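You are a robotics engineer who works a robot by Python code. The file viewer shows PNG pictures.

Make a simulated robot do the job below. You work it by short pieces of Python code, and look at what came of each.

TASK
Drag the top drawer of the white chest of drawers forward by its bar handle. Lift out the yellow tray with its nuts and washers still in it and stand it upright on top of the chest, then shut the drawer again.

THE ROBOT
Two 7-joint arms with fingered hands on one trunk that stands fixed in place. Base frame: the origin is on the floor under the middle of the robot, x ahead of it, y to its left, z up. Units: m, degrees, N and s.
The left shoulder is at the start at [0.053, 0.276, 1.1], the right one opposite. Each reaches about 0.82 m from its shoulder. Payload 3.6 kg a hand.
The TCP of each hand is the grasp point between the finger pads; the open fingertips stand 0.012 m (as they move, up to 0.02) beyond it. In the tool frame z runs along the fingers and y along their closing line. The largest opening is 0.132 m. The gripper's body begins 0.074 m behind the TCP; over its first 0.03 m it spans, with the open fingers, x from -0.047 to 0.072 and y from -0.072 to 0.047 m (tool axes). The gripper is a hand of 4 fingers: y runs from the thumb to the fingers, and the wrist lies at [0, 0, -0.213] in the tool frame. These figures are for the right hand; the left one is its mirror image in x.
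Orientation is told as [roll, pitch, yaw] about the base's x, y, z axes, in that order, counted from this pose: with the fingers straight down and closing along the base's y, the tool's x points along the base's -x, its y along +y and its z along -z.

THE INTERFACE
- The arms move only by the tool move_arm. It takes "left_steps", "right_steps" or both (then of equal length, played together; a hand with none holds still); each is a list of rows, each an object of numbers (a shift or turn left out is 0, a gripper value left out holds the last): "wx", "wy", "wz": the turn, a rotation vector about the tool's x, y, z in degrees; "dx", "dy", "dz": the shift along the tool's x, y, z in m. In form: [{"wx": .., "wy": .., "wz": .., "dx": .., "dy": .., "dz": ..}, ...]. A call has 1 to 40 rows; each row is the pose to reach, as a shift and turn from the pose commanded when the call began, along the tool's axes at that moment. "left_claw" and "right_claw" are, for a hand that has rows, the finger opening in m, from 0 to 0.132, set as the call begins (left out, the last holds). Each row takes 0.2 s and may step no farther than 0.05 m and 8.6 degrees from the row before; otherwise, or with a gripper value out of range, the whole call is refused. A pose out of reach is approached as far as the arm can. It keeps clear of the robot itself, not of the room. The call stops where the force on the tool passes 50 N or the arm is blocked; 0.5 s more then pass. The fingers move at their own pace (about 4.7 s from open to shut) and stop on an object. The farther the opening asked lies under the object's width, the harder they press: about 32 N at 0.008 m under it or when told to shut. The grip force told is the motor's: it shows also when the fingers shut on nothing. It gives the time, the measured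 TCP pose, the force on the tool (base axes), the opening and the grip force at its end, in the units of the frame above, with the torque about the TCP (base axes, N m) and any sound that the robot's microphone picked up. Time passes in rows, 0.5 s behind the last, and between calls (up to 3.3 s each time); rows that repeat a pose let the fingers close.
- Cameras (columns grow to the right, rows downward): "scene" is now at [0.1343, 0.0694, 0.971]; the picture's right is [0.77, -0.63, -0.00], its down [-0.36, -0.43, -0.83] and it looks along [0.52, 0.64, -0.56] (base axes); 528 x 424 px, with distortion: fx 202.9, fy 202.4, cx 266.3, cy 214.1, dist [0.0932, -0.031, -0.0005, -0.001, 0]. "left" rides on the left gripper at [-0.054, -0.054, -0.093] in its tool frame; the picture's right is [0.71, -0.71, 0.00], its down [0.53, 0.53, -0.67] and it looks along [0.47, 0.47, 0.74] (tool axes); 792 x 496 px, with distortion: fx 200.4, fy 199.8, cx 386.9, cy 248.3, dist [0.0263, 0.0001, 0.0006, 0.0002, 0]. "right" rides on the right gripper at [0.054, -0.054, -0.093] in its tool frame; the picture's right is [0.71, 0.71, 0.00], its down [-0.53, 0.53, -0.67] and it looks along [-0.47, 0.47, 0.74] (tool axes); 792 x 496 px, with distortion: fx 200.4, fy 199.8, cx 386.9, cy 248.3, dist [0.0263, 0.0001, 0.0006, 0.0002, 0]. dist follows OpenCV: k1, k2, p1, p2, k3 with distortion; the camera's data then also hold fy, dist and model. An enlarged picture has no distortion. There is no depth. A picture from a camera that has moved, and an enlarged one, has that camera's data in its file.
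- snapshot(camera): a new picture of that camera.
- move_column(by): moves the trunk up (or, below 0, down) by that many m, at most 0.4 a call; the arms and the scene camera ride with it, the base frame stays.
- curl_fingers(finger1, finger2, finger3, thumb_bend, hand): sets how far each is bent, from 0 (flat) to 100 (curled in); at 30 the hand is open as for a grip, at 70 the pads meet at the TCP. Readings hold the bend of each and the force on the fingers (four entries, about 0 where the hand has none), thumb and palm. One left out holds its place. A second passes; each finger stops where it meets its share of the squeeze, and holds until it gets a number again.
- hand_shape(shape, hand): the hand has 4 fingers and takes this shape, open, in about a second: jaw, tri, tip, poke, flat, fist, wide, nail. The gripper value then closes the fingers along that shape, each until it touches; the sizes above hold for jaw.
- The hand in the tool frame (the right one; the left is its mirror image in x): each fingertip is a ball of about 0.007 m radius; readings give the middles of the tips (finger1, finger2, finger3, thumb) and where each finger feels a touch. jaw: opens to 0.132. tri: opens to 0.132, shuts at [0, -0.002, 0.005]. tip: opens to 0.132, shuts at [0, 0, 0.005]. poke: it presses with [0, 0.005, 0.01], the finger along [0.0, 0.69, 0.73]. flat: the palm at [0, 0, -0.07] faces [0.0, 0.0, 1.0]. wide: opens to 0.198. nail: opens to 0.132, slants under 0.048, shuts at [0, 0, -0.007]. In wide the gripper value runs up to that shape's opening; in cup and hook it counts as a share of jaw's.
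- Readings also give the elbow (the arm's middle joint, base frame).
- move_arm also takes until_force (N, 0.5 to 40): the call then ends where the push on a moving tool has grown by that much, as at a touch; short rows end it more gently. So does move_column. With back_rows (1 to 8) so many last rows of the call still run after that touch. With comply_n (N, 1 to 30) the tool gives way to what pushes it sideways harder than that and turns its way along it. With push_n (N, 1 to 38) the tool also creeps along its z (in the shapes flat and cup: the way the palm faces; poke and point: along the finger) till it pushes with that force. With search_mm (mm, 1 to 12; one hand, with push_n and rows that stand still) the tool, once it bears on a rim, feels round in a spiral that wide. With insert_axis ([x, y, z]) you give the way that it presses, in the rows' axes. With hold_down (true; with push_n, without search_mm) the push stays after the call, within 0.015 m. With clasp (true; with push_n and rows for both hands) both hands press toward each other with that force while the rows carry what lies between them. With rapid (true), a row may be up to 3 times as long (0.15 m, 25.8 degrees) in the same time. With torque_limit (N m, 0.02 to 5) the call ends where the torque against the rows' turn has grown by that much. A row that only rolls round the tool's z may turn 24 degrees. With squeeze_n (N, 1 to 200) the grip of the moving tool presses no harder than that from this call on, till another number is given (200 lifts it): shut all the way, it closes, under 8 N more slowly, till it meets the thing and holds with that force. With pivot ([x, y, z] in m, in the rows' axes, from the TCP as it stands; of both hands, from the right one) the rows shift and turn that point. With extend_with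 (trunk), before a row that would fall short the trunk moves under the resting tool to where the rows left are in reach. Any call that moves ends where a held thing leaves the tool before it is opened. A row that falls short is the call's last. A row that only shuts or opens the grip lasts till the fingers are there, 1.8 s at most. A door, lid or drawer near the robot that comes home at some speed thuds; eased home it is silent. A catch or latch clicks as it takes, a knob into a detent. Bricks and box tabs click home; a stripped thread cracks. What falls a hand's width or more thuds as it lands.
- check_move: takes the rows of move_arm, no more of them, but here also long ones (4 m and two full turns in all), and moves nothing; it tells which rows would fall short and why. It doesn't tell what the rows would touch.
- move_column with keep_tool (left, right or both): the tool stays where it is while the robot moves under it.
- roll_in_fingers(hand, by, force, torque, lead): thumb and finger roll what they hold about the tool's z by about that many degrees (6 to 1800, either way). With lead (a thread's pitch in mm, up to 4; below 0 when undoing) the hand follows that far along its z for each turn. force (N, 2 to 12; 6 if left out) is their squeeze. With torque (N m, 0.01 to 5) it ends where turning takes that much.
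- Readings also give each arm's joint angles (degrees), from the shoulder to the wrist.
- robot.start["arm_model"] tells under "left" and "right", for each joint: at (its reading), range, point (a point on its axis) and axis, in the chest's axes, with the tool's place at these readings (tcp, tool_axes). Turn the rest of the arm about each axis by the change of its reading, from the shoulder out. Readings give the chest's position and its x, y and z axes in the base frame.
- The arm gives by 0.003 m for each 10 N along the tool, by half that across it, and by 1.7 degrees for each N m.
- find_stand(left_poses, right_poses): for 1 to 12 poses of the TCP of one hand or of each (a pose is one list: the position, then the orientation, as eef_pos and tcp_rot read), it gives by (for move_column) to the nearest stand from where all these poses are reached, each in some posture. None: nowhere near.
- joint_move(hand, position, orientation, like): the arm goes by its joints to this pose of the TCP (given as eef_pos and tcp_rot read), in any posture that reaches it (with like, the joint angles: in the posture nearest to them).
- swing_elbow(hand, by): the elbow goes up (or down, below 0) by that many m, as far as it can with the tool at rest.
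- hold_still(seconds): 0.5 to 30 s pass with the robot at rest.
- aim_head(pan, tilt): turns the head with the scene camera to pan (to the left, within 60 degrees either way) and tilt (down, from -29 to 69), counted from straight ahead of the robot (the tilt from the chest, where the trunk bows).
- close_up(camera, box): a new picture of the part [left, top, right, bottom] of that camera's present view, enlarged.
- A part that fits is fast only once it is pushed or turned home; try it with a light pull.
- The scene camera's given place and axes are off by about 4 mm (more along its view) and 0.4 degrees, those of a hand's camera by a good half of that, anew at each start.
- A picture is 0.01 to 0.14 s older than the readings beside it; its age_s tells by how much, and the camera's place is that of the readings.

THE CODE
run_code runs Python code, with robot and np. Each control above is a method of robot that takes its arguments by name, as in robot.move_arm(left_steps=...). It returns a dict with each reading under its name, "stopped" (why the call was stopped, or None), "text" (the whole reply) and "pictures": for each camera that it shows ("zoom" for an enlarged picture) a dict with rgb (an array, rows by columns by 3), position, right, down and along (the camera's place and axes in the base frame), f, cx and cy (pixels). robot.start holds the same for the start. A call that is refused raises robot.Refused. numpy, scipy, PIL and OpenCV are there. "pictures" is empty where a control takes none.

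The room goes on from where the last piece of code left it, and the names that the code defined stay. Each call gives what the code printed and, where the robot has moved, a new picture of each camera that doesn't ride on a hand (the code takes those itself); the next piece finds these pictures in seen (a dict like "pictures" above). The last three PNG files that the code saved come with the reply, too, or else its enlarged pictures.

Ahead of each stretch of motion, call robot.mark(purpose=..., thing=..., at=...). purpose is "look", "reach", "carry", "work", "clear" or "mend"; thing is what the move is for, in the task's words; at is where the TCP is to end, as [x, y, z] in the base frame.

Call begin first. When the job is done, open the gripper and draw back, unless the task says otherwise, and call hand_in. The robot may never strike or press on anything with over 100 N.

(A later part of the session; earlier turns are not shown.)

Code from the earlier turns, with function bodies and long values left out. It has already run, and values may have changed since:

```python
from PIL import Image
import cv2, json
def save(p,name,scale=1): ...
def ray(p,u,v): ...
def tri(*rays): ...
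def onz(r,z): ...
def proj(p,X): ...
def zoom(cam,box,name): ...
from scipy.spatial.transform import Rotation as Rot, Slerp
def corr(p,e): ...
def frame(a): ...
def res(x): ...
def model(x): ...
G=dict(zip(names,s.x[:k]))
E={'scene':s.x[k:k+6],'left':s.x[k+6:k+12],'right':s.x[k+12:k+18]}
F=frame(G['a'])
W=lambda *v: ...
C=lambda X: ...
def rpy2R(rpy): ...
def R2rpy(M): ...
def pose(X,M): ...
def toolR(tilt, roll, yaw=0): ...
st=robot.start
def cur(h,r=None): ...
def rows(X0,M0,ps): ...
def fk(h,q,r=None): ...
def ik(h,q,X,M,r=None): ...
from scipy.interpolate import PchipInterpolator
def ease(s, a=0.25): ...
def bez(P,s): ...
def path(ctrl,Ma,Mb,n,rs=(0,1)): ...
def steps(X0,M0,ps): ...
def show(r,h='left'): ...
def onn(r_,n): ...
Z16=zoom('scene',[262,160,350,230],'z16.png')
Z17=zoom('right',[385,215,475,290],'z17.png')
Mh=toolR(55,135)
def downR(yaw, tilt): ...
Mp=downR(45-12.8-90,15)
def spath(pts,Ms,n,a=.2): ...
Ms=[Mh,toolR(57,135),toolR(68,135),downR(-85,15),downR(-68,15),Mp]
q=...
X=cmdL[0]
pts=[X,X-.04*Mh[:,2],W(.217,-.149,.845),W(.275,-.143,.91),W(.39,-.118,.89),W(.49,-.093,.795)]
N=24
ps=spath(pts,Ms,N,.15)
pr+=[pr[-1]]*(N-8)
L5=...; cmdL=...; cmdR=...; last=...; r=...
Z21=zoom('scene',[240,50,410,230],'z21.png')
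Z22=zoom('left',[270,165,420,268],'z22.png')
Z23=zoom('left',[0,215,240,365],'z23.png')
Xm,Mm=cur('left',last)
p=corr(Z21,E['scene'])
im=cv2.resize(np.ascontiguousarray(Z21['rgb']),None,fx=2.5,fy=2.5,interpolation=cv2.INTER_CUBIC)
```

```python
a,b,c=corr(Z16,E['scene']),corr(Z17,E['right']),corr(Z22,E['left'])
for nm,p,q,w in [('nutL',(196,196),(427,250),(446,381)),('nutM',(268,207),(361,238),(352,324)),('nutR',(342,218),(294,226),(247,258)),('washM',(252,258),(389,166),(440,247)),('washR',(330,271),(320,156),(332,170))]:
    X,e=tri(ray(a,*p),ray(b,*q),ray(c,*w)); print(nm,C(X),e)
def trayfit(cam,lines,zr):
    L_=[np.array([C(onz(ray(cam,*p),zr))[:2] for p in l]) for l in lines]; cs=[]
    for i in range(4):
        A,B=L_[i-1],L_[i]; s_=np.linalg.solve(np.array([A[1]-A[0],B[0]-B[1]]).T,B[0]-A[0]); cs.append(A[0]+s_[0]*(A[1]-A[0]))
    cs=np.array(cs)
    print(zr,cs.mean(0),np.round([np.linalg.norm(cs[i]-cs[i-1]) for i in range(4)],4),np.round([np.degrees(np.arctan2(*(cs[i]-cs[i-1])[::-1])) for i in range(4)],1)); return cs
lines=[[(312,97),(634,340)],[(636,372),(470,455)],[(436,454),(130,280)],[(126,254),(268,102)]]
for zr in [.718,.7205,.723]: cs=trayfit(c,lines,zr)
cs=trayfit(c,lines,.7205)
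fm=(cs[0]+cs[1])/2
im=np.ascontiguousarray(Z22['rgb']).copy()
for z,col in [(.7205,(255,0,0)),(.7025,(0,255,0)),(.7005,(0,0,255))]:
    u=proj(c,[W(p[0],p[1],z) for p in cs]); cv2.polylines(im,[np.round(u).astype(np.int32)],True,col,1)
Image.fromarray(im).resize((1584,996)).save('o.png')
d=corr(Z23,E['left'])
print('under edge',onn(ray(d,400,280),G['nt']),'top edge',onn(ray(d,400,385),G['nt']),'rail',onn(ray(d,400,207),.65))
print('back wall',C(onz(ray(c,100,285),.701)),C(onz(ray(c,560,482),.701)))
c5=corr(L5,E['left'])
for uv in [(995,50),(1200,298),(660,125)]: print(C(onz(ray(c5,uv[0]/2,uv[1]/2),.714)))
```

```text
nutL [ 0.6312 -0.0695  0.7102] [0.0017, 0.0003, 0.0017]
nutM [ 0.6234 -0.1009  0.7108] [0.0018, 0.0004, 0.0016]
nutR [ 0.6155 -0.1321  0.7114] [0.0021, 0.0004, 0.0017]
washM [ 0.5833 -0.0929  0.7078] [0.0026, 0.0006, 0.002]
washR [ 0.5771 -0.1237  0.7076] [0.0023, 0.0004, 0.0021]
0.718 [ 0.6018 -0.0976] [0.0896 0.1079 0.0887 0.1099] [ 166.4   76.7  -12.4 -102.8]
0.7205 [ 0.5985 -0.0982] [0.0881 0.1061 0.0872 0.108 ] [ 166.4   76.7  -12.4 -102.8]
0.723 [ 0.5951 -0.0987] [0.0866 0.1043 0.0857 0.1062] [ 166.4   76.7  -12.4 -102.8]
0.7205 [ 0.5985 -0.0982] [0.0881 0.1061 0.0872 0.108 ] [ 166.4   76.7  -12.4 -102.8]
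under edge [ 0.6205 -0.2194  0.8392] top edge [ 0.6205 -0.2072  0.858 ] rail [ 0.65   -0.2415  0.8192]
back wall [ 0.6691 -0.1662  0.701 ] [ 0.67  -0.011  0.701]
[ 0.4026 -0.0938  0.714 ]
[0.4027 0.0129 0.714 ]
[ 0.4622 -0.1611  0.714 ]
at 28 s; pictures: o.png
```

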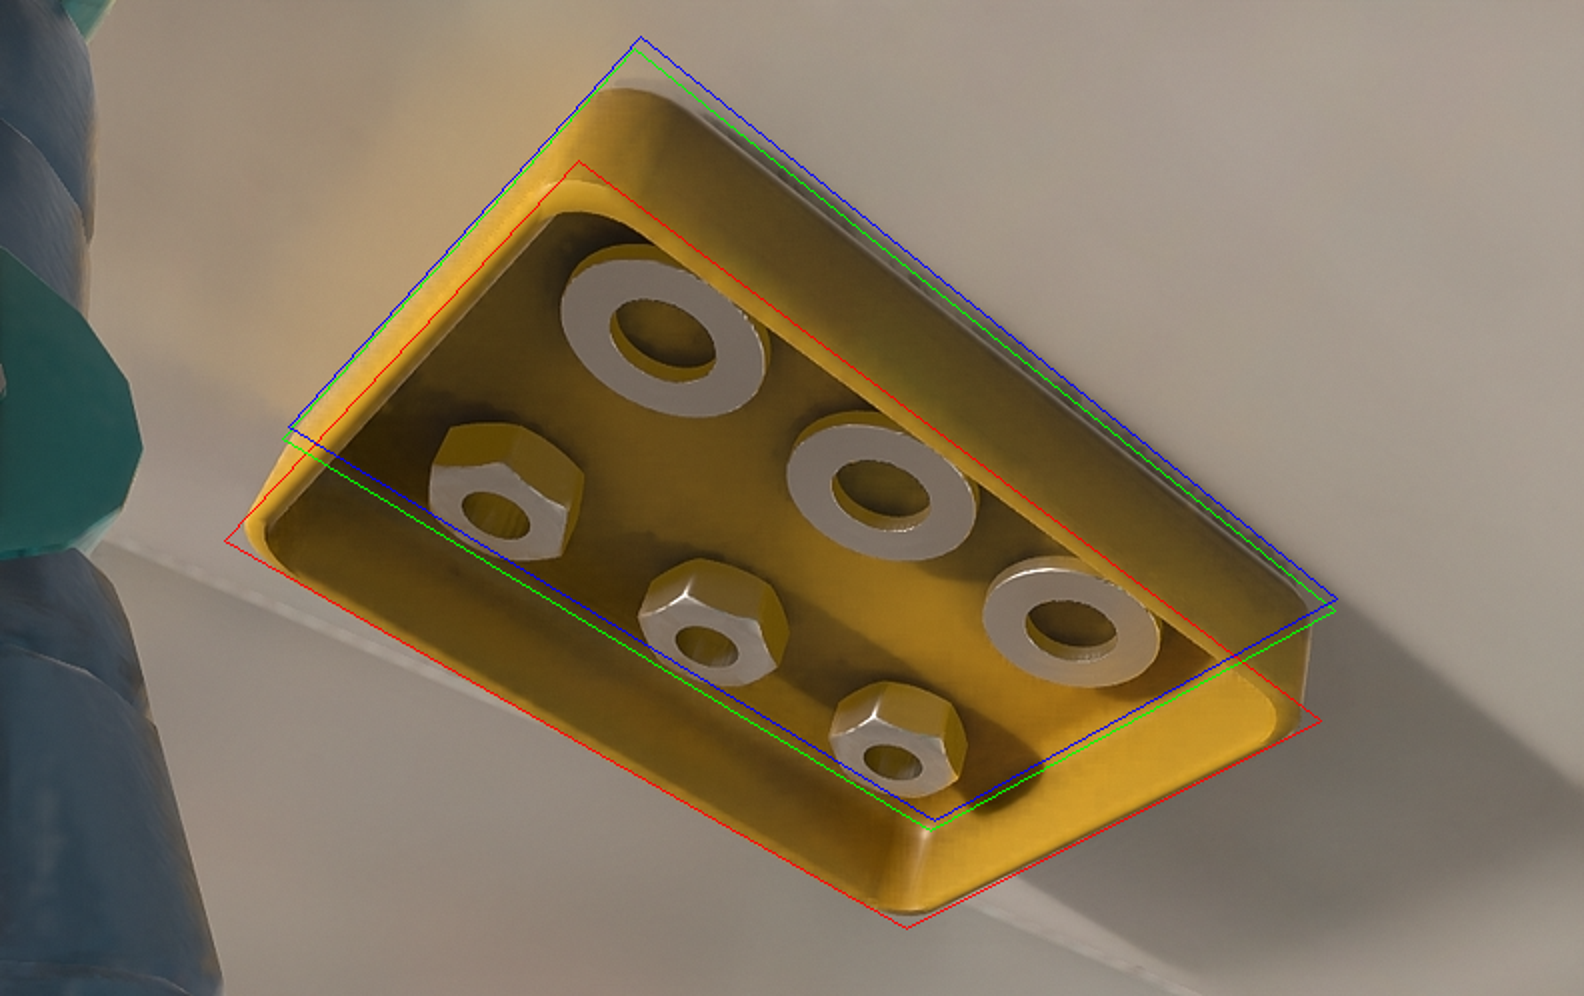

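```python
E['left'][0]=.0024
tray=np.array([.601,-.096]); ya=np.radians(-12.9); us=np.array([np.cos(ya),np.sin(ya)])
yawg=45-12.9-90
cmdL=cur('left',last)
g2=tray-.017*us
A=(W(*g2,.737),downR(yawg,10))
ps=path([cmdL[0],W(*(tray-.06*us),.745),A[0]],cmdL[1],A[1],10)
prof=[(-.07,.044),(-.09,.044),(-.104,.044),(-.114,.044),(-.115,.031),(-.16,.031),(-.161,.037),(-.18,.037)]
def edge_clear(X,M):
    # least distance from the top's front edge to the hand's outline
    best=9
    for z in np.linspace(.839,.861,6):
        for t in np.linspace(-.15,-.03,25):
            p=M.T@(W(G['nt'],t,z)-X); rr=np.hypot(p[0],p[1])
            zz=np.linspace(-.18,-.07,111); ra=np.interp(zz,[a for a,b in prof][::-1],[b for a,b in prof][::-1])
            best=min(best,np.hypot(np.maximum(rr-ra,0),p[2]-zz).min())
    return round(best,4)
def tipsC(X,M,r): return np.array([C(X+M@np.array(v)) for v in r['left_fingertips']])
for X,M in ps[3:]: print(C(X).round(3),edge_clear(X,M),tipsC(X,M,last).round(3).tolist())
r=robot.check_move(left_steps=rows(*cmdL,ps)); print(r['text'].split('\n')[0])
if 'every row is in reach' in r['text']:
    robot.mark(purpose='reach',thing='yellow tray',at=[float(v) for v in W(*g2,.717)])
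    r=robot.move_arm(left_steps=rows(*cmdL,ps)); last=r; cmdL=ps[-1]
    show(r)
    L6=robot.snapshot(camera='left')['pictures']['left']; save(L6,'l6.png',2)
    Z24=zoom('left',[200,60,580,330],'z24.png')
    Z25=zoom('scene',[230,100,380,235],'z25.png')
```

```text
[ 0.52  -0.089  0.77 ] 0.074 [[0.505, -0.159, 0.761], [0.59, -0.105, 0.781], [0.536, -0.016, 0.769], [0.451, -0.071, 0.748]]
[ 0.532 -0.088  0.761] 0.0606 [[0.517, -0.159, 0.752], [0.603, -0.104, 0.771], [0.549, -0.016, 0.759], [0.464, -0.071, 0.74]]
[ 0.545 -0.088  0.753] 0.0474 [[0.53, -0.158, 0.744], [0.616, -0.104, 0.762], [0.562, -0.015, 0.751], [0.477, -0.07, 0.733]]
[ 0.559 -0.088  0.745] 0.0345 [[0.544, -0.159, 0.737], [0.63, -0.105, 0.754], [0.576, -0.016, 0.743], [0.49, -0.071, 0.726]]
[ 0.573 -0.09   0.74 ] 0.0211 [[0.557, -0.161, 0.732], [0.644, -0.107, 0.748], [0.589, -0.018, 0.738], [0.504, -0.073, 0.722]]
[ 0.581 -0.092  0.738] 0.0123 [[0.566, -0.162, 0.73], [0.653, -0.108, 0.745], [0.598, -0.019, 0.735], [0.512, -0.074, 0.72]]
[ 0.584 -0.092  0.737] 0.0093 [[0.569, -0.163, 0.729], [0.656, -0.109, 0.744], [0.601, -0.02, 0.735], [0.515, -0.075, 0.719]]
every row is in reach
t 29.8 stopped None C [ 0.5854 -0.0927  0.7366] rot [9.9, 2.3, -57.7] F(chest) [-0.1  0.5 -0.3]
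time: 29.8
left_eef_pos: [0.4796, 0.3483, 0.7366]
left_tcp_rot: [9.9, 2.3, -57.7]
left_ft_force: [-0.4, 0.3, -0.3]
left_moment: [0.0, 0.0, 0.0]
left_gripper_width: 0.1314
left_gripper_force: 0.1
left_shape: jaw
left_bend: [30.0, 30.0, 30.0, 30.0]
left_finger forces: [0.0, 0.0, 0.0, 0.0, 0.0, 0.0]
left_fingertips: [[-0.0726, -0.0003, 0.005], [-0.0003, 0.0735, 0.0053], [0.074, -0.0004, 0.0053], [0.0011, -0.0732, 0.0055]]
left_joint angles: [72.1, 65.9, -89.2, 101.1, -107.1, 65.8, -91.8]
left_elbow: [0.2641, 0.5036, 1.0752]
left joints allow a turn about the tool's z of: [80.0, -270.0]
trunk travel left (down, up): [-0.358, 0.318]
chest position: [0.0126, -0.0005, 1.0804]
chest axes: [[0.9982, 0.0, -0.0595], [0.0, 1.0, 0.0], [0.0595, 0.0, 0.9982]]
head pan, tilt: [50.7, 34.1]
z24.png (498, 792, 3) {'position': array([0.4523, 0.263 , 0.8175]), 'right': array([-0.9685,  0.2309, -0.0931]), 'down': array([0.0772, 0.6338, 0.7696]), 'along': array([ 0.2368,  0.7382, -0.6316]), 'f': 374.6, 'cx': 390.7, 'cy': 345.8, 'age_s': 0.09}
z25.png (425, 528, 3) {'position': array([0.1347, 0.0693, 0.9706]), 'right': array([ 0.7738, -0.6334, -0.0009]), 'down': array([-0.3556, -0.4333, -0.8281]), 'along': array([ 0.5242,  0.6411, -0.5605]), 'f': 652.4, 'cx': 143.6, 'cy': 357.7, 'age_s': 0.092}
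at 30 s; pictures: scene, l6.png, z24.png, z25.png
```

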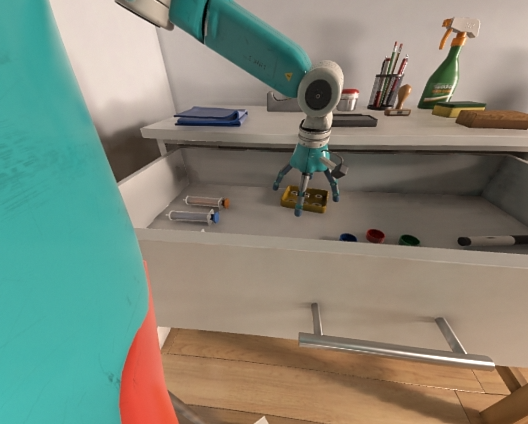

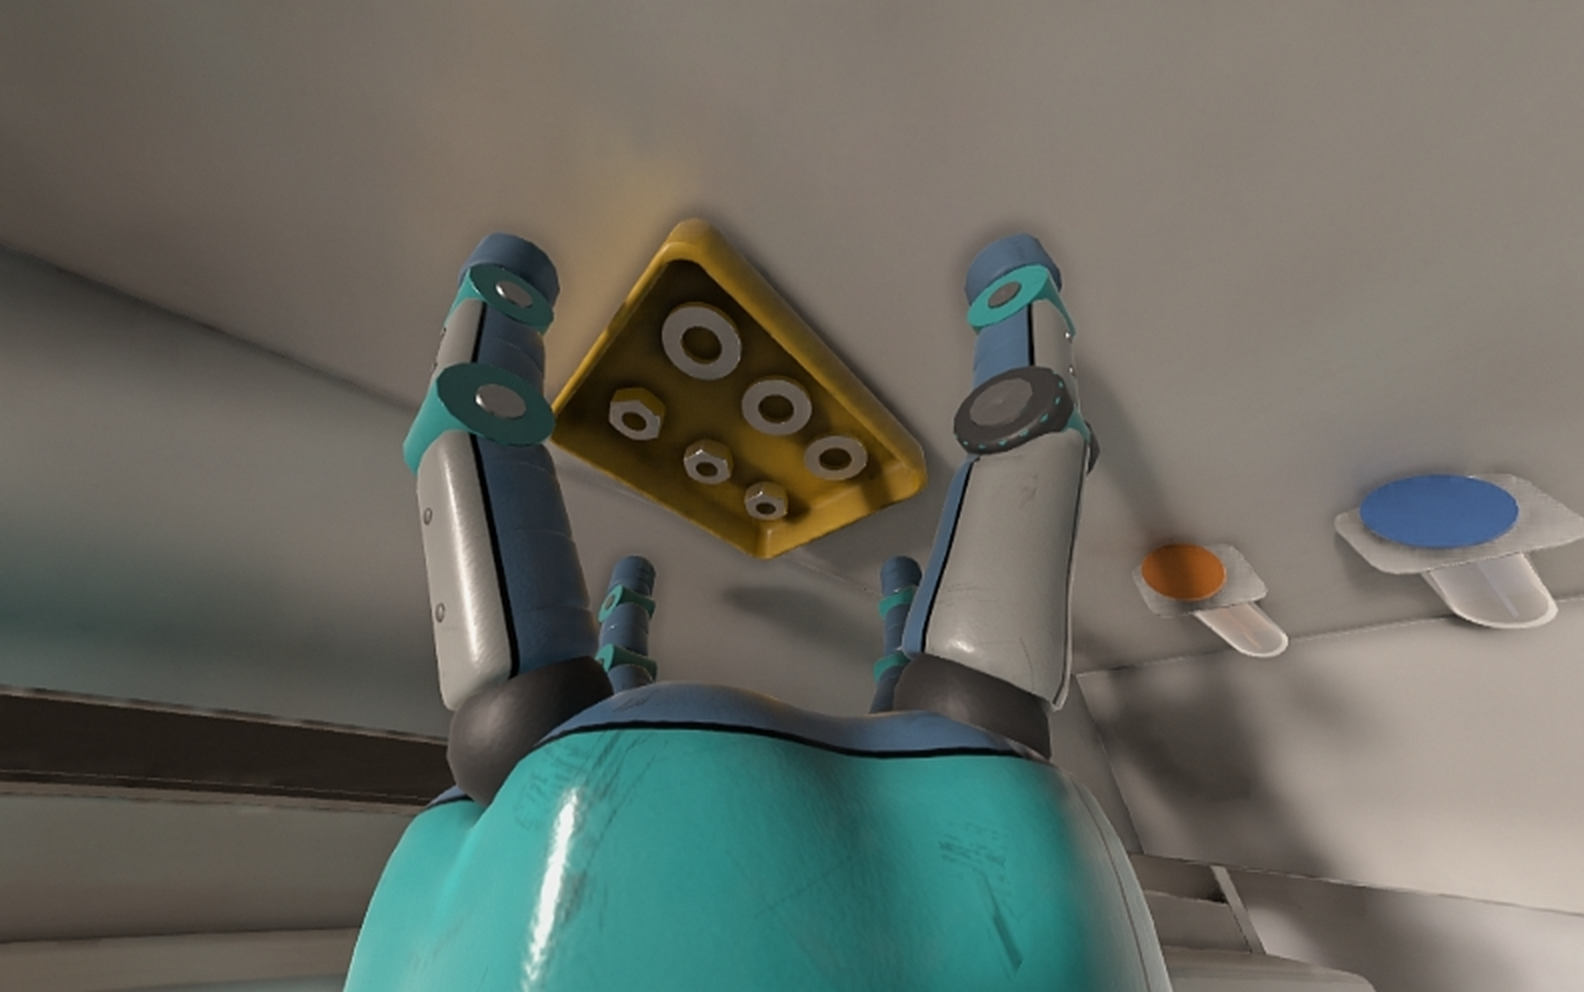

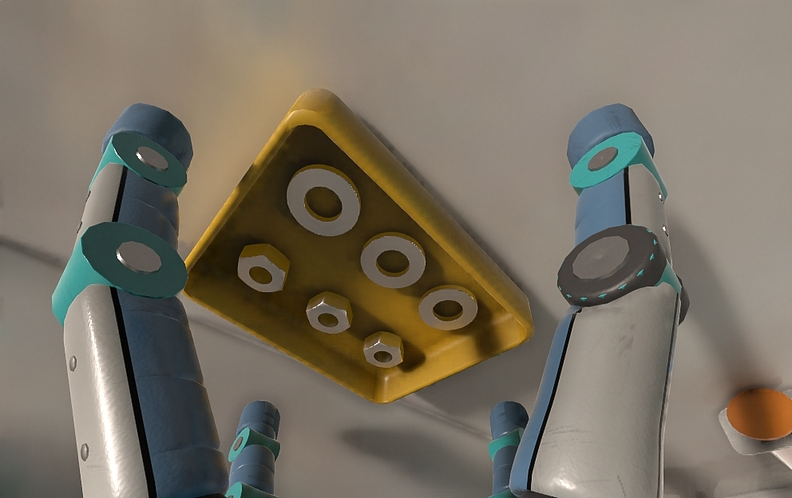

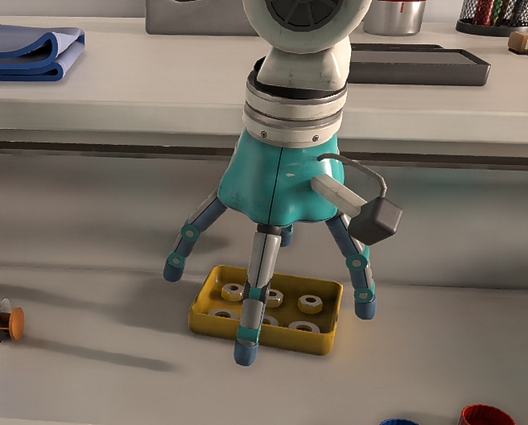

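```python
c,d=corr(Z22,E['left']),corr(Z24,E['left'])
for nm,w,v in [('nutL',(446,381),(384,356)),('nutM',(352,324),(328,319)),('nutR',(247,258),(260,275)),('washM',(440,247),(393,262)),('washR',(332,170),(323,202))]:
    X,e=tri(ray(c,*w),ray(d,*v)); print(nm,C(X),e)
lines2=[[(328,118),(530,324)],[(526,341),(392,402)],[(372,401),(190,298)],[(190,272),(286,116)]]
for zr in [.717,.7185,.72]: trayfit(c,lines,zr); cs=trayfit(d,lines2,zr)
c6=corr(L6,E['left'])
# top's lower front edge from the two hand pictures, in the n-z plane
def nz(r_): o,dd=C(r_[0]),C(r_[1]); return o[[0,2]],dd[[0,2]]
def meet(r1,r2):
    (o1,d1),(o2,d2)=nz(r1),nz(r2); s_=np.linalg.solve(np.array([d1,-d2]).T,o2-o1); return o1+s_[0]*d1
print('edge',meet(ray(corr(Z23,E['left']),400,280),ray(c6,200/2,936/2)),'rail',meet(ray(corr(Z23,E['left']),400,207),ray(c6,200/2,792/2)))
print('back wall',C(onz(ray(c6,200/2,326/2),.7005)))
Xm,Mm=cur('left',last); print(tipsC(Xm,Mm,last)); print(proj(d,[Xm+Mm@np.array(v) for v in last['left_fingertips']]))
```

```text
nutL [ 0.6355 -0.0675  0.705 ] [0.0002, 0.0002]
nutM [ 0.6304 -0.0999  0.7035] [0.0004, 0.0004]
nutR [ 0.6221 -0.1328  0.7043] [0.0008, 0.0008]
washM [ 0.5887 -0.0917  0.6999] [0.0004, 0.0004]
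washR [ 0.5801 -0.1241  0.7012] [0.0009, 0.0009]
0.717 [ 0.602 -0.096] [0.09   0.1085 0.0891 0.1104] [ 166.4   76.7  -12.4 -102.8]
0.717 [ 0.6038 -0.0964] [0.0912 0.1106 0.0896 0.1075] [ 169.7   76.6  -12.3 -102.6]
0.7185 [ 0.6    -0.0964] [0.0891 0.1074 0.0883 0.1093] [ 166.4   76.7  -12.4 -102.8]
0.7185 [ 0.6023 -0.097 ] [0.0898 0.1089 0.0883 0.1058] [ 169.7   76.6  -12.3 -102.6]
0.72 [ 0.598  -0.0967] [0.0882 0.1063 0.0874 0.1082] [ 166.4   76.7  -12.4 -102.8]
0.72 [ 0.6008 -0.0975] [0.0884 0.1072 0.0869 0.1042] [ 169.7   76.6  -12.3 -102.6]
edge [0.6414 0.8361] rail [0.6515 0.8185]
back wall [ 0.6744 -0.2668  0.7005]
[[ 0.5701 -0.1634  0.7287]
 [ 0.6568 -0.1094  0.744 ]
 [ 0.6022 -0.0205  0.7343]
 [ 0.5164 -0.0753  0.7187]]
[[166.4761 145.1733]
 [263.4553 414.9602]
 [512.3283 415.2192]
 [605.8366 146.2321]]
at 30 s; pictures: none, as the robot has not moved
```

```python
tray=np.array([.603,-.0965]); g2=tray-.016*us
ps=[]
for z,tl in [(.733,8.7),(.729,7),(.725,5.2),(.722,3.8),(.7195,3),(.7175,2.6),(.7155,2.6),(.7135,2.6),(.7115,2.6)]:
    ps.append((W(*g2,z),downR(yawg,tl)))
for X,M in ps: print(C(X).round(4),edge_clear(X,M),tipsC(X,M,last)[:,2].round(4))
r=robot.move_arm(left_steps=rows(*cmdL,ps),until_force=2.5,squeeze_n=12); last=r
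show(r)
Xm,Mm=cur('left',last); print(tipsC(Xm,Mm,last))
Z26=zoom('left',[200,60,580,330],'z26.png')
Z27=zoom('scene',[230,100,380,235],'z27.png')
```

```text
[ 0.5874 -0.0929  0.733 ] 0.0048 [0.7256 0.7386 0.7302 0.7168]
[ 0.5874 -0.0929  0.729 ] 0.0023 [0.722  0.7325 0.7257 0.7149]
[ 0.5874 -0.0929  0.725 ] 0.0005 [0.7185 0.7262 0.7212 0.7131]
[ 0.5874 -0.0929  0.722 ] 0.0006 [0.7159 0.7215 0.7178 0.7118]
[ 0.5874 -0.0929  0.7195] 0.0036 [0.7136 0.718  0.7151 0.7103]
[ 0.5874 -0.0929  0.7175] 0.0059 [0.7118 0.7155 0.7129 0.7088]
[ 0.5874 -0.0929  0.7155] 0.0077 [0.7098 0.7135 0.7109 0.7068]
[ 0.5874 -0.0929  0.7135] 0.0078 [0.7078 0.7115 0.7089 0.7048]
[ 0.5874 -0.0929  0.7115] 0.0079 [0.7058 0.7095 0.7069 0.7028]
t 32.4 stopped stopped in row 9 (left hand): the force on the tool changed by as much as was asked; the commanded pose now lies on the row's line, as far along as the tool got C [ 0.5876 -0.0929  0.7131] rot [2.6, 0.6, -57.9] F(chest) [-0.4 -0.3  1.5]
time: 32.4
left_eef_pos: [0.4813, 0.3497, 0.7131]
left_tcp_rot: [2.6, 0.6, -57.9]
left_ft_force: [-0.1, -0.5, 1.5]
left_moment: [-0.07, 0.1, -0.02]
left_gripper_width: 0.1316
left_gripper_force: 0.1
left_shape: jaw
left_bend: [30.0, 30.0, 30.0, 29.0]
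left_finger forces: [0.0, 0.0, 0.0, 0.0, 1.2, 0.0]
left_fingertips: [[-0.0726, -0.0003, 0.005], [-0.0003, 0.0735, 0.0053], [0.074, -0.0004, 0.0053], [0.0011, -0.0732, 0.0055]]
left_touch: [-, -, -, [-0.0003, -0.0733, 0.0116]]
left_joint angles: [69.0, 63.7, -87.8, 92.5, -97.9, 63.0, -102.2]
left_elbow: [0.271, 0.5016, 1.0604]
left joints allow a turn about the tool's z of: [70.0, -280.0]
trunk travel left (down, up): [-0.357, 0.318]
chest position: [0.0124, -0.0005, 1.0804]
chest axes: [[0.9982, 0.0, -0.0593], [0.0, 1.0, 0.0], [0.0593, 0.0, 0.9982]]
head pan, tilt: [50.7, 34.1]
stopped in row 9 (left hand): the force on the tool changed by as much as was asked; the commanded pose now lies on the row's line, as far along as the tool got
[[ 0.5714 -0.1636  0.7073]
 [ 0.6594 -0.1096  0.7111]
 [ 0.604  -0.0207  0.7086]
 [ 0.5169 -0.0755  0.7043]]
z26.png (498, 792, 3) {'position': array([0.4608, 0.2726, 0.8022]), 'right': array([-0.9746,  0.2228, -0.0251]), 'down': array([0.1428, 0.7032, 0.6966]), 'along': array([ 0.1729,  0.6752, -0.7171]), 'f': 374.6, 'cx': 390.7, 'cy': 345.8, 'age_s': 0.089}
z27.png (425, 528, 3) {'position': array([0.1345, 0.0693, 0.9706]), 'right': array([ 0.7738, -0.6334, -0.0007]), 'down': array([-0.3554, -0.4333, -0.8282]), 'along': array([ 0.5243,  0.6412, -0.5604]), 'f': 652.4, 'cx': 143.6, 'cy': 357.7, 'age_s': 0.091}
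at 32 s; pictures: scene, z26.png, z27.png
```

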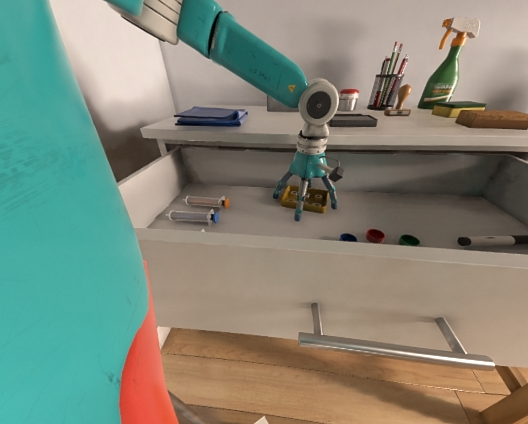

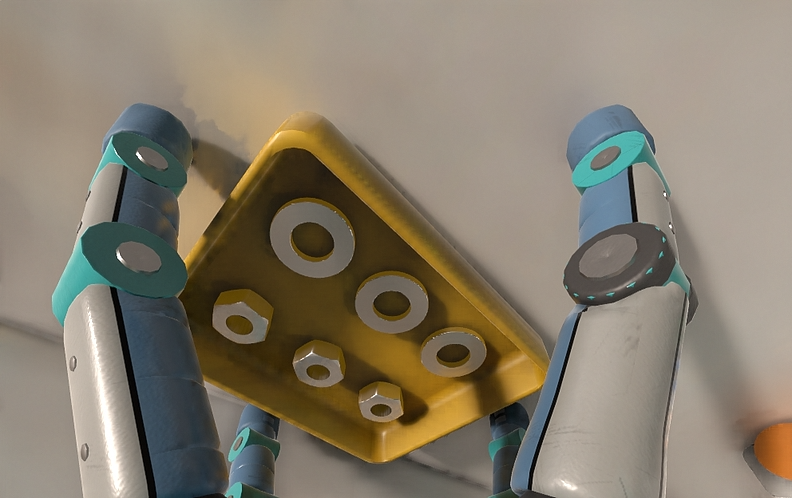

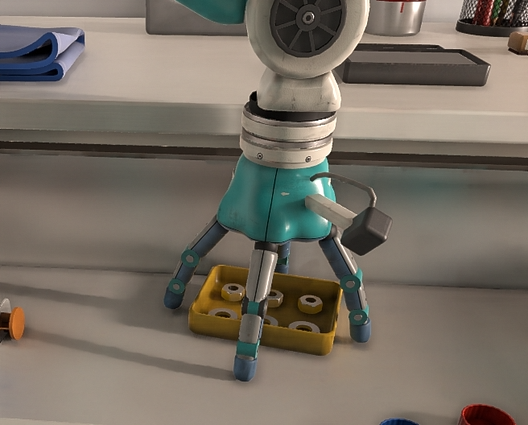

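```python
r=robot.move_arm(left_steps=[{}]*3,left_claw=0.0,squeeze_n=14); last=r
show(r)
Xm,Mm=cur('left',last); print(tipsC(Xm,Mm,last))
Z28=zoom('left',[200,60,580,330],'z28.png')
Z29=zoom('scene',[250,140,360,230],'z29.png')
```

```text
t 35.6 stopped None C [ 0.5868 -0.0926  0.7143] rot [2.5, 0.5, -57.9] F(chest) [-1.  -0.3  3.2]
time: 35.6
left_eef_pos: [0.4805, 0.3493, 0.7143]
left_tcp_rot: [2.5, 0.5, -57.9]
left_ft_force: [-0.5, -0.9, 3.2]
left_mean force: [-0.43, -0.24, 2.32]
left_moment: [-0.11, 0.17, -0.02]
left_gripper_width: 0.0987
left_gripper_force: 13.5
left_shape: jaw
left_bend: [38.0, 40.0, 39.0, 43.0]
left_finger forces: [12.2, 11.3, 12.3, 0.0, 5.7, 0.0]
left_fingertips: [[-0.0598, 0.0001, 0.0056], [0.0001, 0.0568, 0.0063], [0.0584, -0.0002, 0.0051], [0.001, -0.0443, 0.0067]]
left_touch: [[-0.0561, 0.0002, 0.0062], [-0.0003, 0.0518, 0.0058], [0.0539, 0.0005, 0.0048], [-0.002, -0.0443, 0.0097]]
left_joint angles: [69.1, 63.8, -87.7, 92.4, -97.7, 63.1, -102.5]
left_elbow: [0.2713, 0.4987, 1.0587]
left joints allow a turn about the tool's z of: [70.0, -280.0]
trunk travel left (down, up): [-0.357, 0.318]
chest position: [0.0123, -0.0006, 1.0804]
chest axes: [[0.9983, 0.0, -0.0591], [0.0, 1.0, 0.0001], [0.0591, -0.0001, 0.9983]]
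head pan, tilt: [50.7, 34.1]
[[ 0.5738 -0.151   0.7082]
 [ 0.6424 -0.1052  0.7105]
 [ 0.5998 -0.0357  0.7097]
 [ 0.5442 -0.0818  0.7057]]
z28.png (498, 792, 3) {'position': array([0.462 , 0.2728, 0.8034]), 'right': array([-0.974 ,  0.2251, -0.0232]), 'down': array([0.1463, 0.7042, 0.6948]), 'along': array([ 0.1728,  0.6734, -0.7188]), 'f': 374.6, 'cx': 390.7, 'cy': 345.8, 'age_s': 0.088}
z29.png (425, 528, 3) {'position': array([0.1344, 0.0692, 0.9706]), 'right': array([ 0.7739, -0.6334, -0.0006]), 'down': array([-0.3553, -0.4332, -0.8283]), 'along': array([ 0.5243,  0.6412, -0.5603]), 'f': 966.4, 'cx': 83.4, 'cy': 349.2, 'age_s': 0.09}
at 36 s; pictures: scene, z28.png, z29.png
```

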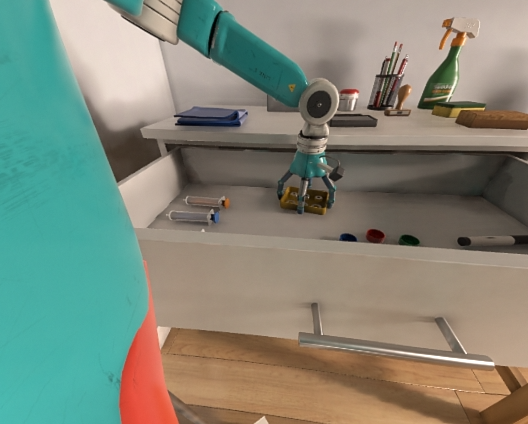

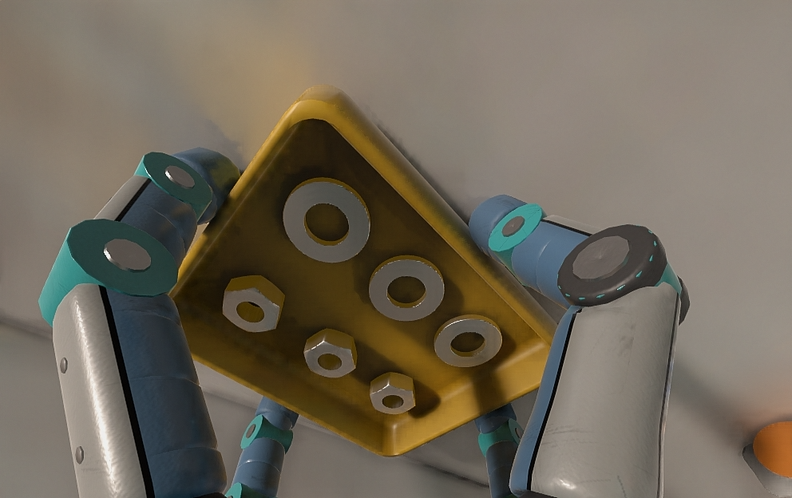

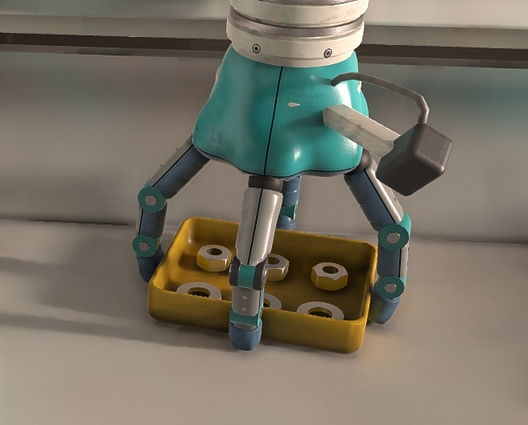

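```python
Mg=downR(yawg,2.6)
cmdL=(W(.5872,-.0928,.7133),Mg)
Rz=lambda a:Rot.from_euler('z',a,degrees=True).as_matrix()
pts=[cmdL[0],W(.580,-.092,.722),W(.545,-.088,.75),W(.522,-.08,.82),W(.527,-.072,.885),W(.57,-.06,.918),W(.67,-.042,.915),W(.718,-.034,.897),W(.722,-.034,.886)]
Ms=[Rz(a)@Mg for a in [0,0,1,4,7,9,12,12.9,12.9]]
ps=spath(pts,Ms,30,.25); print(steps(*cmdL,ps))
q=last['left_joint angles']
for X,m in ps[::2]:
    q,e,p=ik('left',q,X,m,last); print(C(X).round(3),edge_clear(X,m),'knuckle',C(X+m@[0,.074,-.03]).round(3),'elbow',C(p[3]).round(2))
r=robot.check_move(left_steps=rows(*cmdL,ps)); print(r['text'].split('\n')[0])
```

```text
(np.float64(0.0208289644395794), np.float64(0.8821285586132495))
[ 0.586 -0.093  0.714] 0.0087 knuckle [ 0.657 -0.109  0.748] elbow [0.54 0.16 1.06]
[ 0.58  -0.092  0.722] 0.002 knuckle [ 0.651 -0.109  0.755] elbow [0.54 0.17 1.06]
[ 0.564 -0.09   0.734] 0.0173 knuckle [ 0.635 -0.107  0.767] elbow [0.55 0.17 1.07]
[ 0.543 -0.088  0.753] 0.0373 knuckle [ 0.614 -0.103  0.786] elbow [0.55 0.18 1.08]
[ 0.528 -0.084  0.787] 0.0518 knuckle [ 0.599 -0.097  0.82 ] elbow [0.54 0.19 1.1 ]
[ 0.522 -0.08   0.824] 0.0673 knuckle [ 0.594 -0.091  0.857] elbow [0.54 0.19 1.12]
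[ 0.524 -0.075  0.863] 0.0924 knuckle [ 0.596 -0.085  0.896] elbow [0.54 0.2  1.14]
[ 0.532 -0.07   0.895] 0.116 knuckle [ 0.604 -0.077  0.928] elbow [0.54 0.21 1.15]
[ 0.564 -0.061  0.917] 0.1291 knuckle [ 0.637 -0.067  0.951] elbow [0.53 0.22 1.16]
[ 0.599 -0.054  0.918] 0.1273 knuckle [ 0.671 -0.058  0.951] elbow [0.53 0.23 1.16]
[ 0.636 -0.048  0.917] 0.1246 knuckle [ 0.709 -0.05   0.95 ] elbow [0.53 0.22 1.16]
[ 0.673 -0.041  0.915] 0.1218 knuckle [ 0.746 -0.043  0.948] elbow [0.54 0.22 1.15]
[ 0.704 -0.036  0.907] 0.1193 knuckle [ 0.777 -0.036  0.94 ] elbow [0.54 0.2  1.14]
[ 0.718 -0.034  0.897] 0.1154 knuckle [ 0.791 -0.034  0.93 ] elbow [0.54 0.2  1.14]
[ 0.722 -0.034  0.887] 0.1087 knuckle [ 0.794 -0.034  0.921] elbow [0.54 0.2  1.13]
every row is in reach
at 36 s; pictures: scene
```

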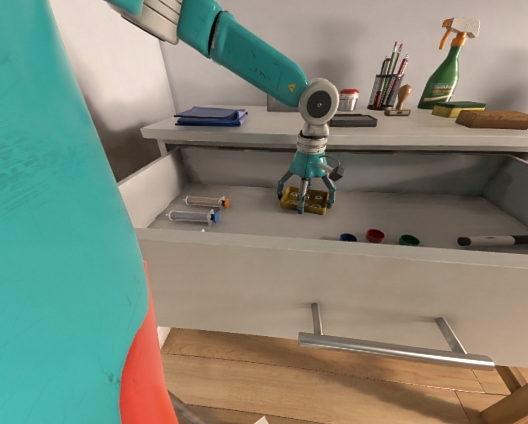

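```python
pts=[cmdL[0],W(.580,-.092,.7185),W(.565,-.09,.726),W(.538,-.087,.753),W(.518,-.08,.82),W(.525,-.072,.885),W(.57,-.06,.918),W(.67,-.042,.915),W(.718,-.034,.897),W(.722,-.034,.886)]
Ms=[Rz(a)@Mg for a in [0,0,0,1,4,7,9,12,12.9,12.9]]
ps=spath(pts,Ms,28,.25)
robot.mark(purpose='carry',thing='yellow tray',at=[float(v) for v in W(.722,-.034,.875)])
r=robot.move_arm(left_steps=rows(*cmdL,ps)); last=r; cmdL=ps[-1]
show(r)
L7=robot.snapshot(camera='left')['pictures']['left']; save(L7,'l7.png',2)
Z30=zoom('scene',[210,40,390,160],'z30.png')
```

```text
t 41.7 stopped None C [ 0.723  -0.0346  0.8861] rot [2.8, 0.4, -45.4] F(chest) [ 0.4  0.1 -0.4]
time: 41.7
left_eef_pos: [0.5358, 0.4866, 0.8861]
left_tcp_rot: [2.8, 0.4, -45.4]
left_ft_force: [0.2, 0.3, -0.4]
left_moment: [-0.01, -0.02, -0.02]
left_gripper_width: 0.0983
left_gripper_force: 14.1
left_shape: jaw
left_bend: [38.0, 40.0, 39.0, 43.0]
left_finger forces: [12.3, 11.3, 12.4, 0.0, 2.5, 0.1]
left_fingertips: [[-0.0598, 0.0001, 0.0056], [0.0001, 0.0568, 0.0063], [0.0584, -0.0002, 0.0051], [-0.0001, -0.0434, 0.0055]]
left_touch: [[-0.056, 0.0005, 0.0062], [-0.0002, 0.0526, 0.0055], [0.054, 0.0008, 0.005], [0.0, -0.0379, 0.0058]]
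left_joint angles: [79.6, 74.7, -78.8, 73.1, -82.8, 81.9, -120.3]
left_elbow: [0.2455, 0.5262, 1.1292]
left joints allow a turn about the tool's z of: [50.0, -290.0]
trunk travel left (down, up): [-0.357, 0.318]
chest position: [0.0126, -0.0004, 1.0807]
chest axes: [[0.9982, 0.0, -0.0594], [0.0, 1.0, -0.0001], [0.0594, 0.0001, 0.9982]]
head pan, tilt: [50.7, 34.1]
z30.png (425, 528, 3) {'position': array([0.1347, 0.0694, 0.9708]), 'right': array([ 0.7738, -0.6334, -0.0008]), 'down': array([-0.3556, -0.4334, -0.8281]), 'along': array([ 0.5241,  0.6411, -0.5606]), 'f': 610.7, 'cx': 167.1, 'cy': 541.3, 'age_s': 0.072}
at 42 s; pictures: scene, l7.png, z30.png
```

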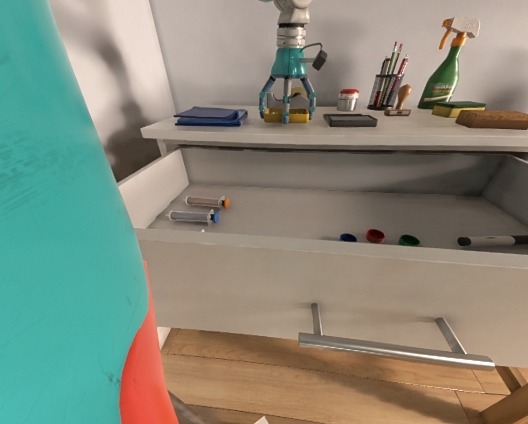

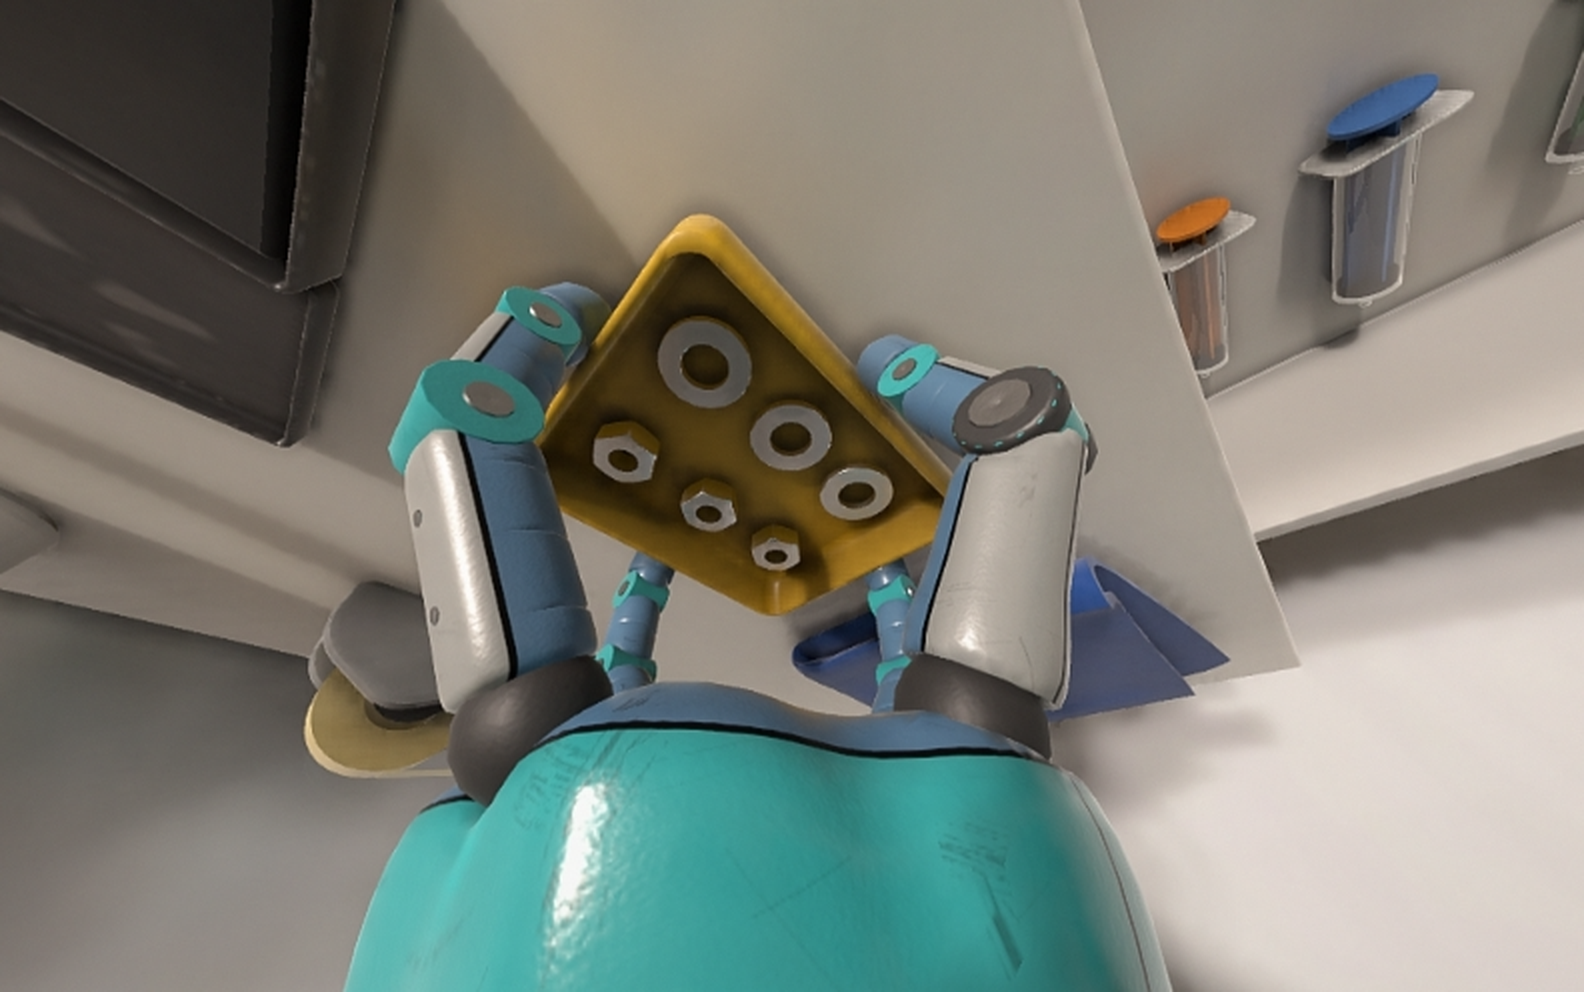

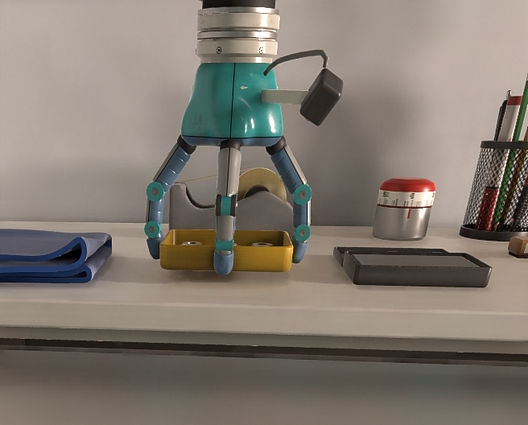

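```python
ps=[(cmdL[0]-[0,0,d],cmdL[1]) for d in [.003,.006,.008,.010,.012,.014,.016,.018]]
r=robot.move_arm(left_steps=rows(*cmdL,ps),until_force=3); last=r
show(r)
Z31=zoom('scene',[240,70,340,145],'z31.png')
```

```text
t 43.5 stopped stopped in row 7 (left hand): the force on the tool changed by as much as was asked; the commanded pose now lies on the row's line, as far along as the tool got C [ 0.723  -0.0358  0.8759] rot [2.6, 0.3, -45.3] F(chest) [-1.1 -0.1 -1.3]
time: 43.5
left_eef_pos: [0.5367, 0.4858, 0.8759]
left_tcp_rot: [2.6, 0.3, -45.3]
left_ft_force: [-0.7, -0.8, -1.3]
left_moment: [-0.03, 0.02, 0.01]
left_gripper_width: 0.0982
left_gripper_force: 14.3
left_shape: jaw
left_bend: [38.0, 40.0, 39.0, 43.0]
left_finger forces: [12.8, 11.7, 12.5, 0.0, 2.9, 0.1]
left_fingertips: [[-0.0598, 0.0001, 0.0056], [-0.0005, 0.0549, 0.0056], [0.0584, -0.0002, 0.0051], [0.0002, -0.0441, 0.0062]]
left_touch: [[-0.0559, 0.0003, 0.006], [0.0001, 0.0521, 0.0065], [0.0535, 0.0004, 0.0049], [-0.0002, -0.0401, 0.0084]]
left_joint angles: [78.5, 74.5, -78.8, 73.2, -83.1, 80.8, -120.3]
left_elbow: [0.2462, 0.522, 1.1261]
left joints allow a turn about the tool's z of: [50.0, -290.0]
trunk travel left (down, up): [-0.358, 0.318]
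chest position: [0.0125, -0.0005, 1.0806]
chest axes: [[0.9982, 0.0, -0.0592], [0.0, 1.0, 0.0], [0.0592, 0.0, 0.9982]]
head pan, tilt: [50.7, 34.1]
stopped in row 7 (left hand): the force on the tool changed by as much as was asked; the commanded pose now lies on the row's line, as far along as the tool got
z31.png (425, 528, 3) {'position': array([0.1345, 0.0693, 0.9708]), 'right': array([ 0.7739, -0.6334, -0.0007]), 'down': array([-0.3554, -0.4334, -0.8282]), 'along': array([ 0.5242,  0.6411, -0.5605]), 'f': 1090.5, 'cx': 139.3, 'cy': 768.5, 'age_s': 0.085}
at 44 s; pictures: scene, z31.png
```

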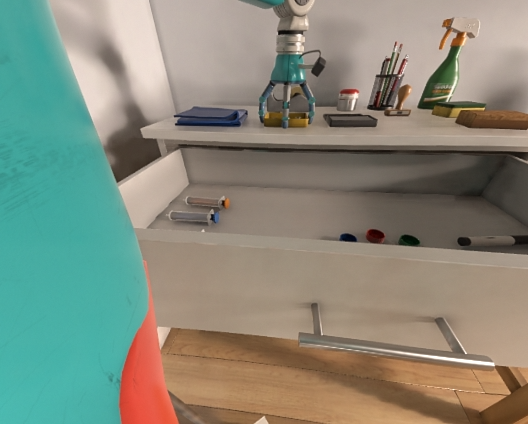

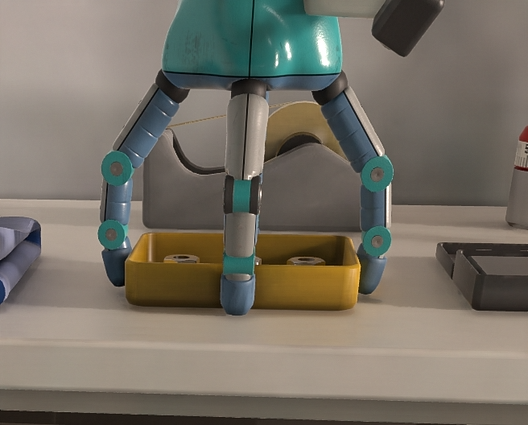

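```python
cmdL=cur('left',last)
up=W(.70,-.04,.925)
robot.mark(purpose='clear',thing='yellow tray',at=[float(v) for v in up])
r=robot.move_arm(left_steps=[{}],left_claw=.128); last=r
print(r['stopped'],r['left_gripper_width'],r['left_fingertips'],r['left_finger forces'],r['left_ft_force'])
if r['left_gripper_width']>.118:
    ps=path([cmdL[0],cmdL[0]+[0,0,.045],up],cmdL[1],cmdL[1],5)
    r=robot.move_arm(left_steps=rows(*cmdL,ps)); last=r; cmdL=ps[-1]
    show(r)
L8=robot.snapshot(camera='left')['pictures']['left']; save(L8,'l8.png',1)
Z32=zoom('scene',[280,270,510,410],'z32.png')
Z33=zoom('right',[435,60,575,148],'z33.png')
```

```text
None 0.1279 [[-0.0703, 0.0003, 0.0056], [0.0, 0.0702, 0.0051], [0.0695, -0.0001, 0.0066], [-0.0001, -0.0719, 0.0053]] [0.0, 0.0, 0.0, 0.1, 0.2, 0.0] [0.5, -0.2, 0.5]
t 46.7 stopped None C [ 0.6983 -0.0392  0.9233] rot [2.8, 0.3, -45.2] F(chest) [-0.4 -0.1 -0.1]
time: 46.7
left_eef_pos: [0.5216, 0.4659, 0.9233]
left_tcp_rot: [2.8, 0.3, -45.2]
left_ft_force: [-0.2, -0.3, -0.1]
left_moment: [0.01, 0.0, 0.03]
left_gripper_width: 0.1279
left_gripper_force: 0.1
left_shape: jaw
left_bend: [31.0, 32.0, 31.0, 31.0]
left_finger forces: [0.1, 0.0, 0.1, 0.0, 0.0, 0.0]
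left_fingertips: [[-0.0703, 0.0003, 0.0056], [0.0, 0.0702, 0.0051], [0.0695, -0.0001, 0.0066], [-0.0001, -0.071, 0.0052]]
left_joint angles: [82.9, 77.9, -77.0, 80.2, -82.2, 86.3, -115.3]
left_elbow: [0.2331, 0.5302, 1.147]
left joints allow a turn about the tool's z of: [50.0, -290.0]
trunk travel left (down, up): [-0.358, 0.318]
chest position: [0.0126, -0.0004, 1.0807]
chest axes: [[0.9982, 0.0, -0.0593], [0.0, 1.0, -0.0001], [0.0593, 0.0001, 0.9982]]
head pan, tilt: [50.7, 34.1]
z32.png (425, 528, 3) {'position': array([0.1346, 0.0694, 0.9708]), 'right': array([ 0.7738, -0.6334, -0.0008]), 'down': array([-0.3555, -0.4334, -0.8281]), 'along': array([ 0.5242,  0.6411, -0.5606]), 'f': 490.5, 'cx': -31.9, 'cy': -76.7, 'age_s': 0.104}
z33.png (498, 792, 3) {'position': array([ 0.3807, -0.0881,  1.1566]), 'right': array([-0.7076,  0.7066,  0.0007]), 'down': array([0.5268, 0.527 , 0.6669]), 'along': array([ 0.4709,  0.4722, -0.7451]), 'f': 1150.5, 'cx': -264.0, 'cy': 1060.5, 'age_s': 0.097}
at 47 s; pictures: scene, l8.png, z32.png, z33.png
```

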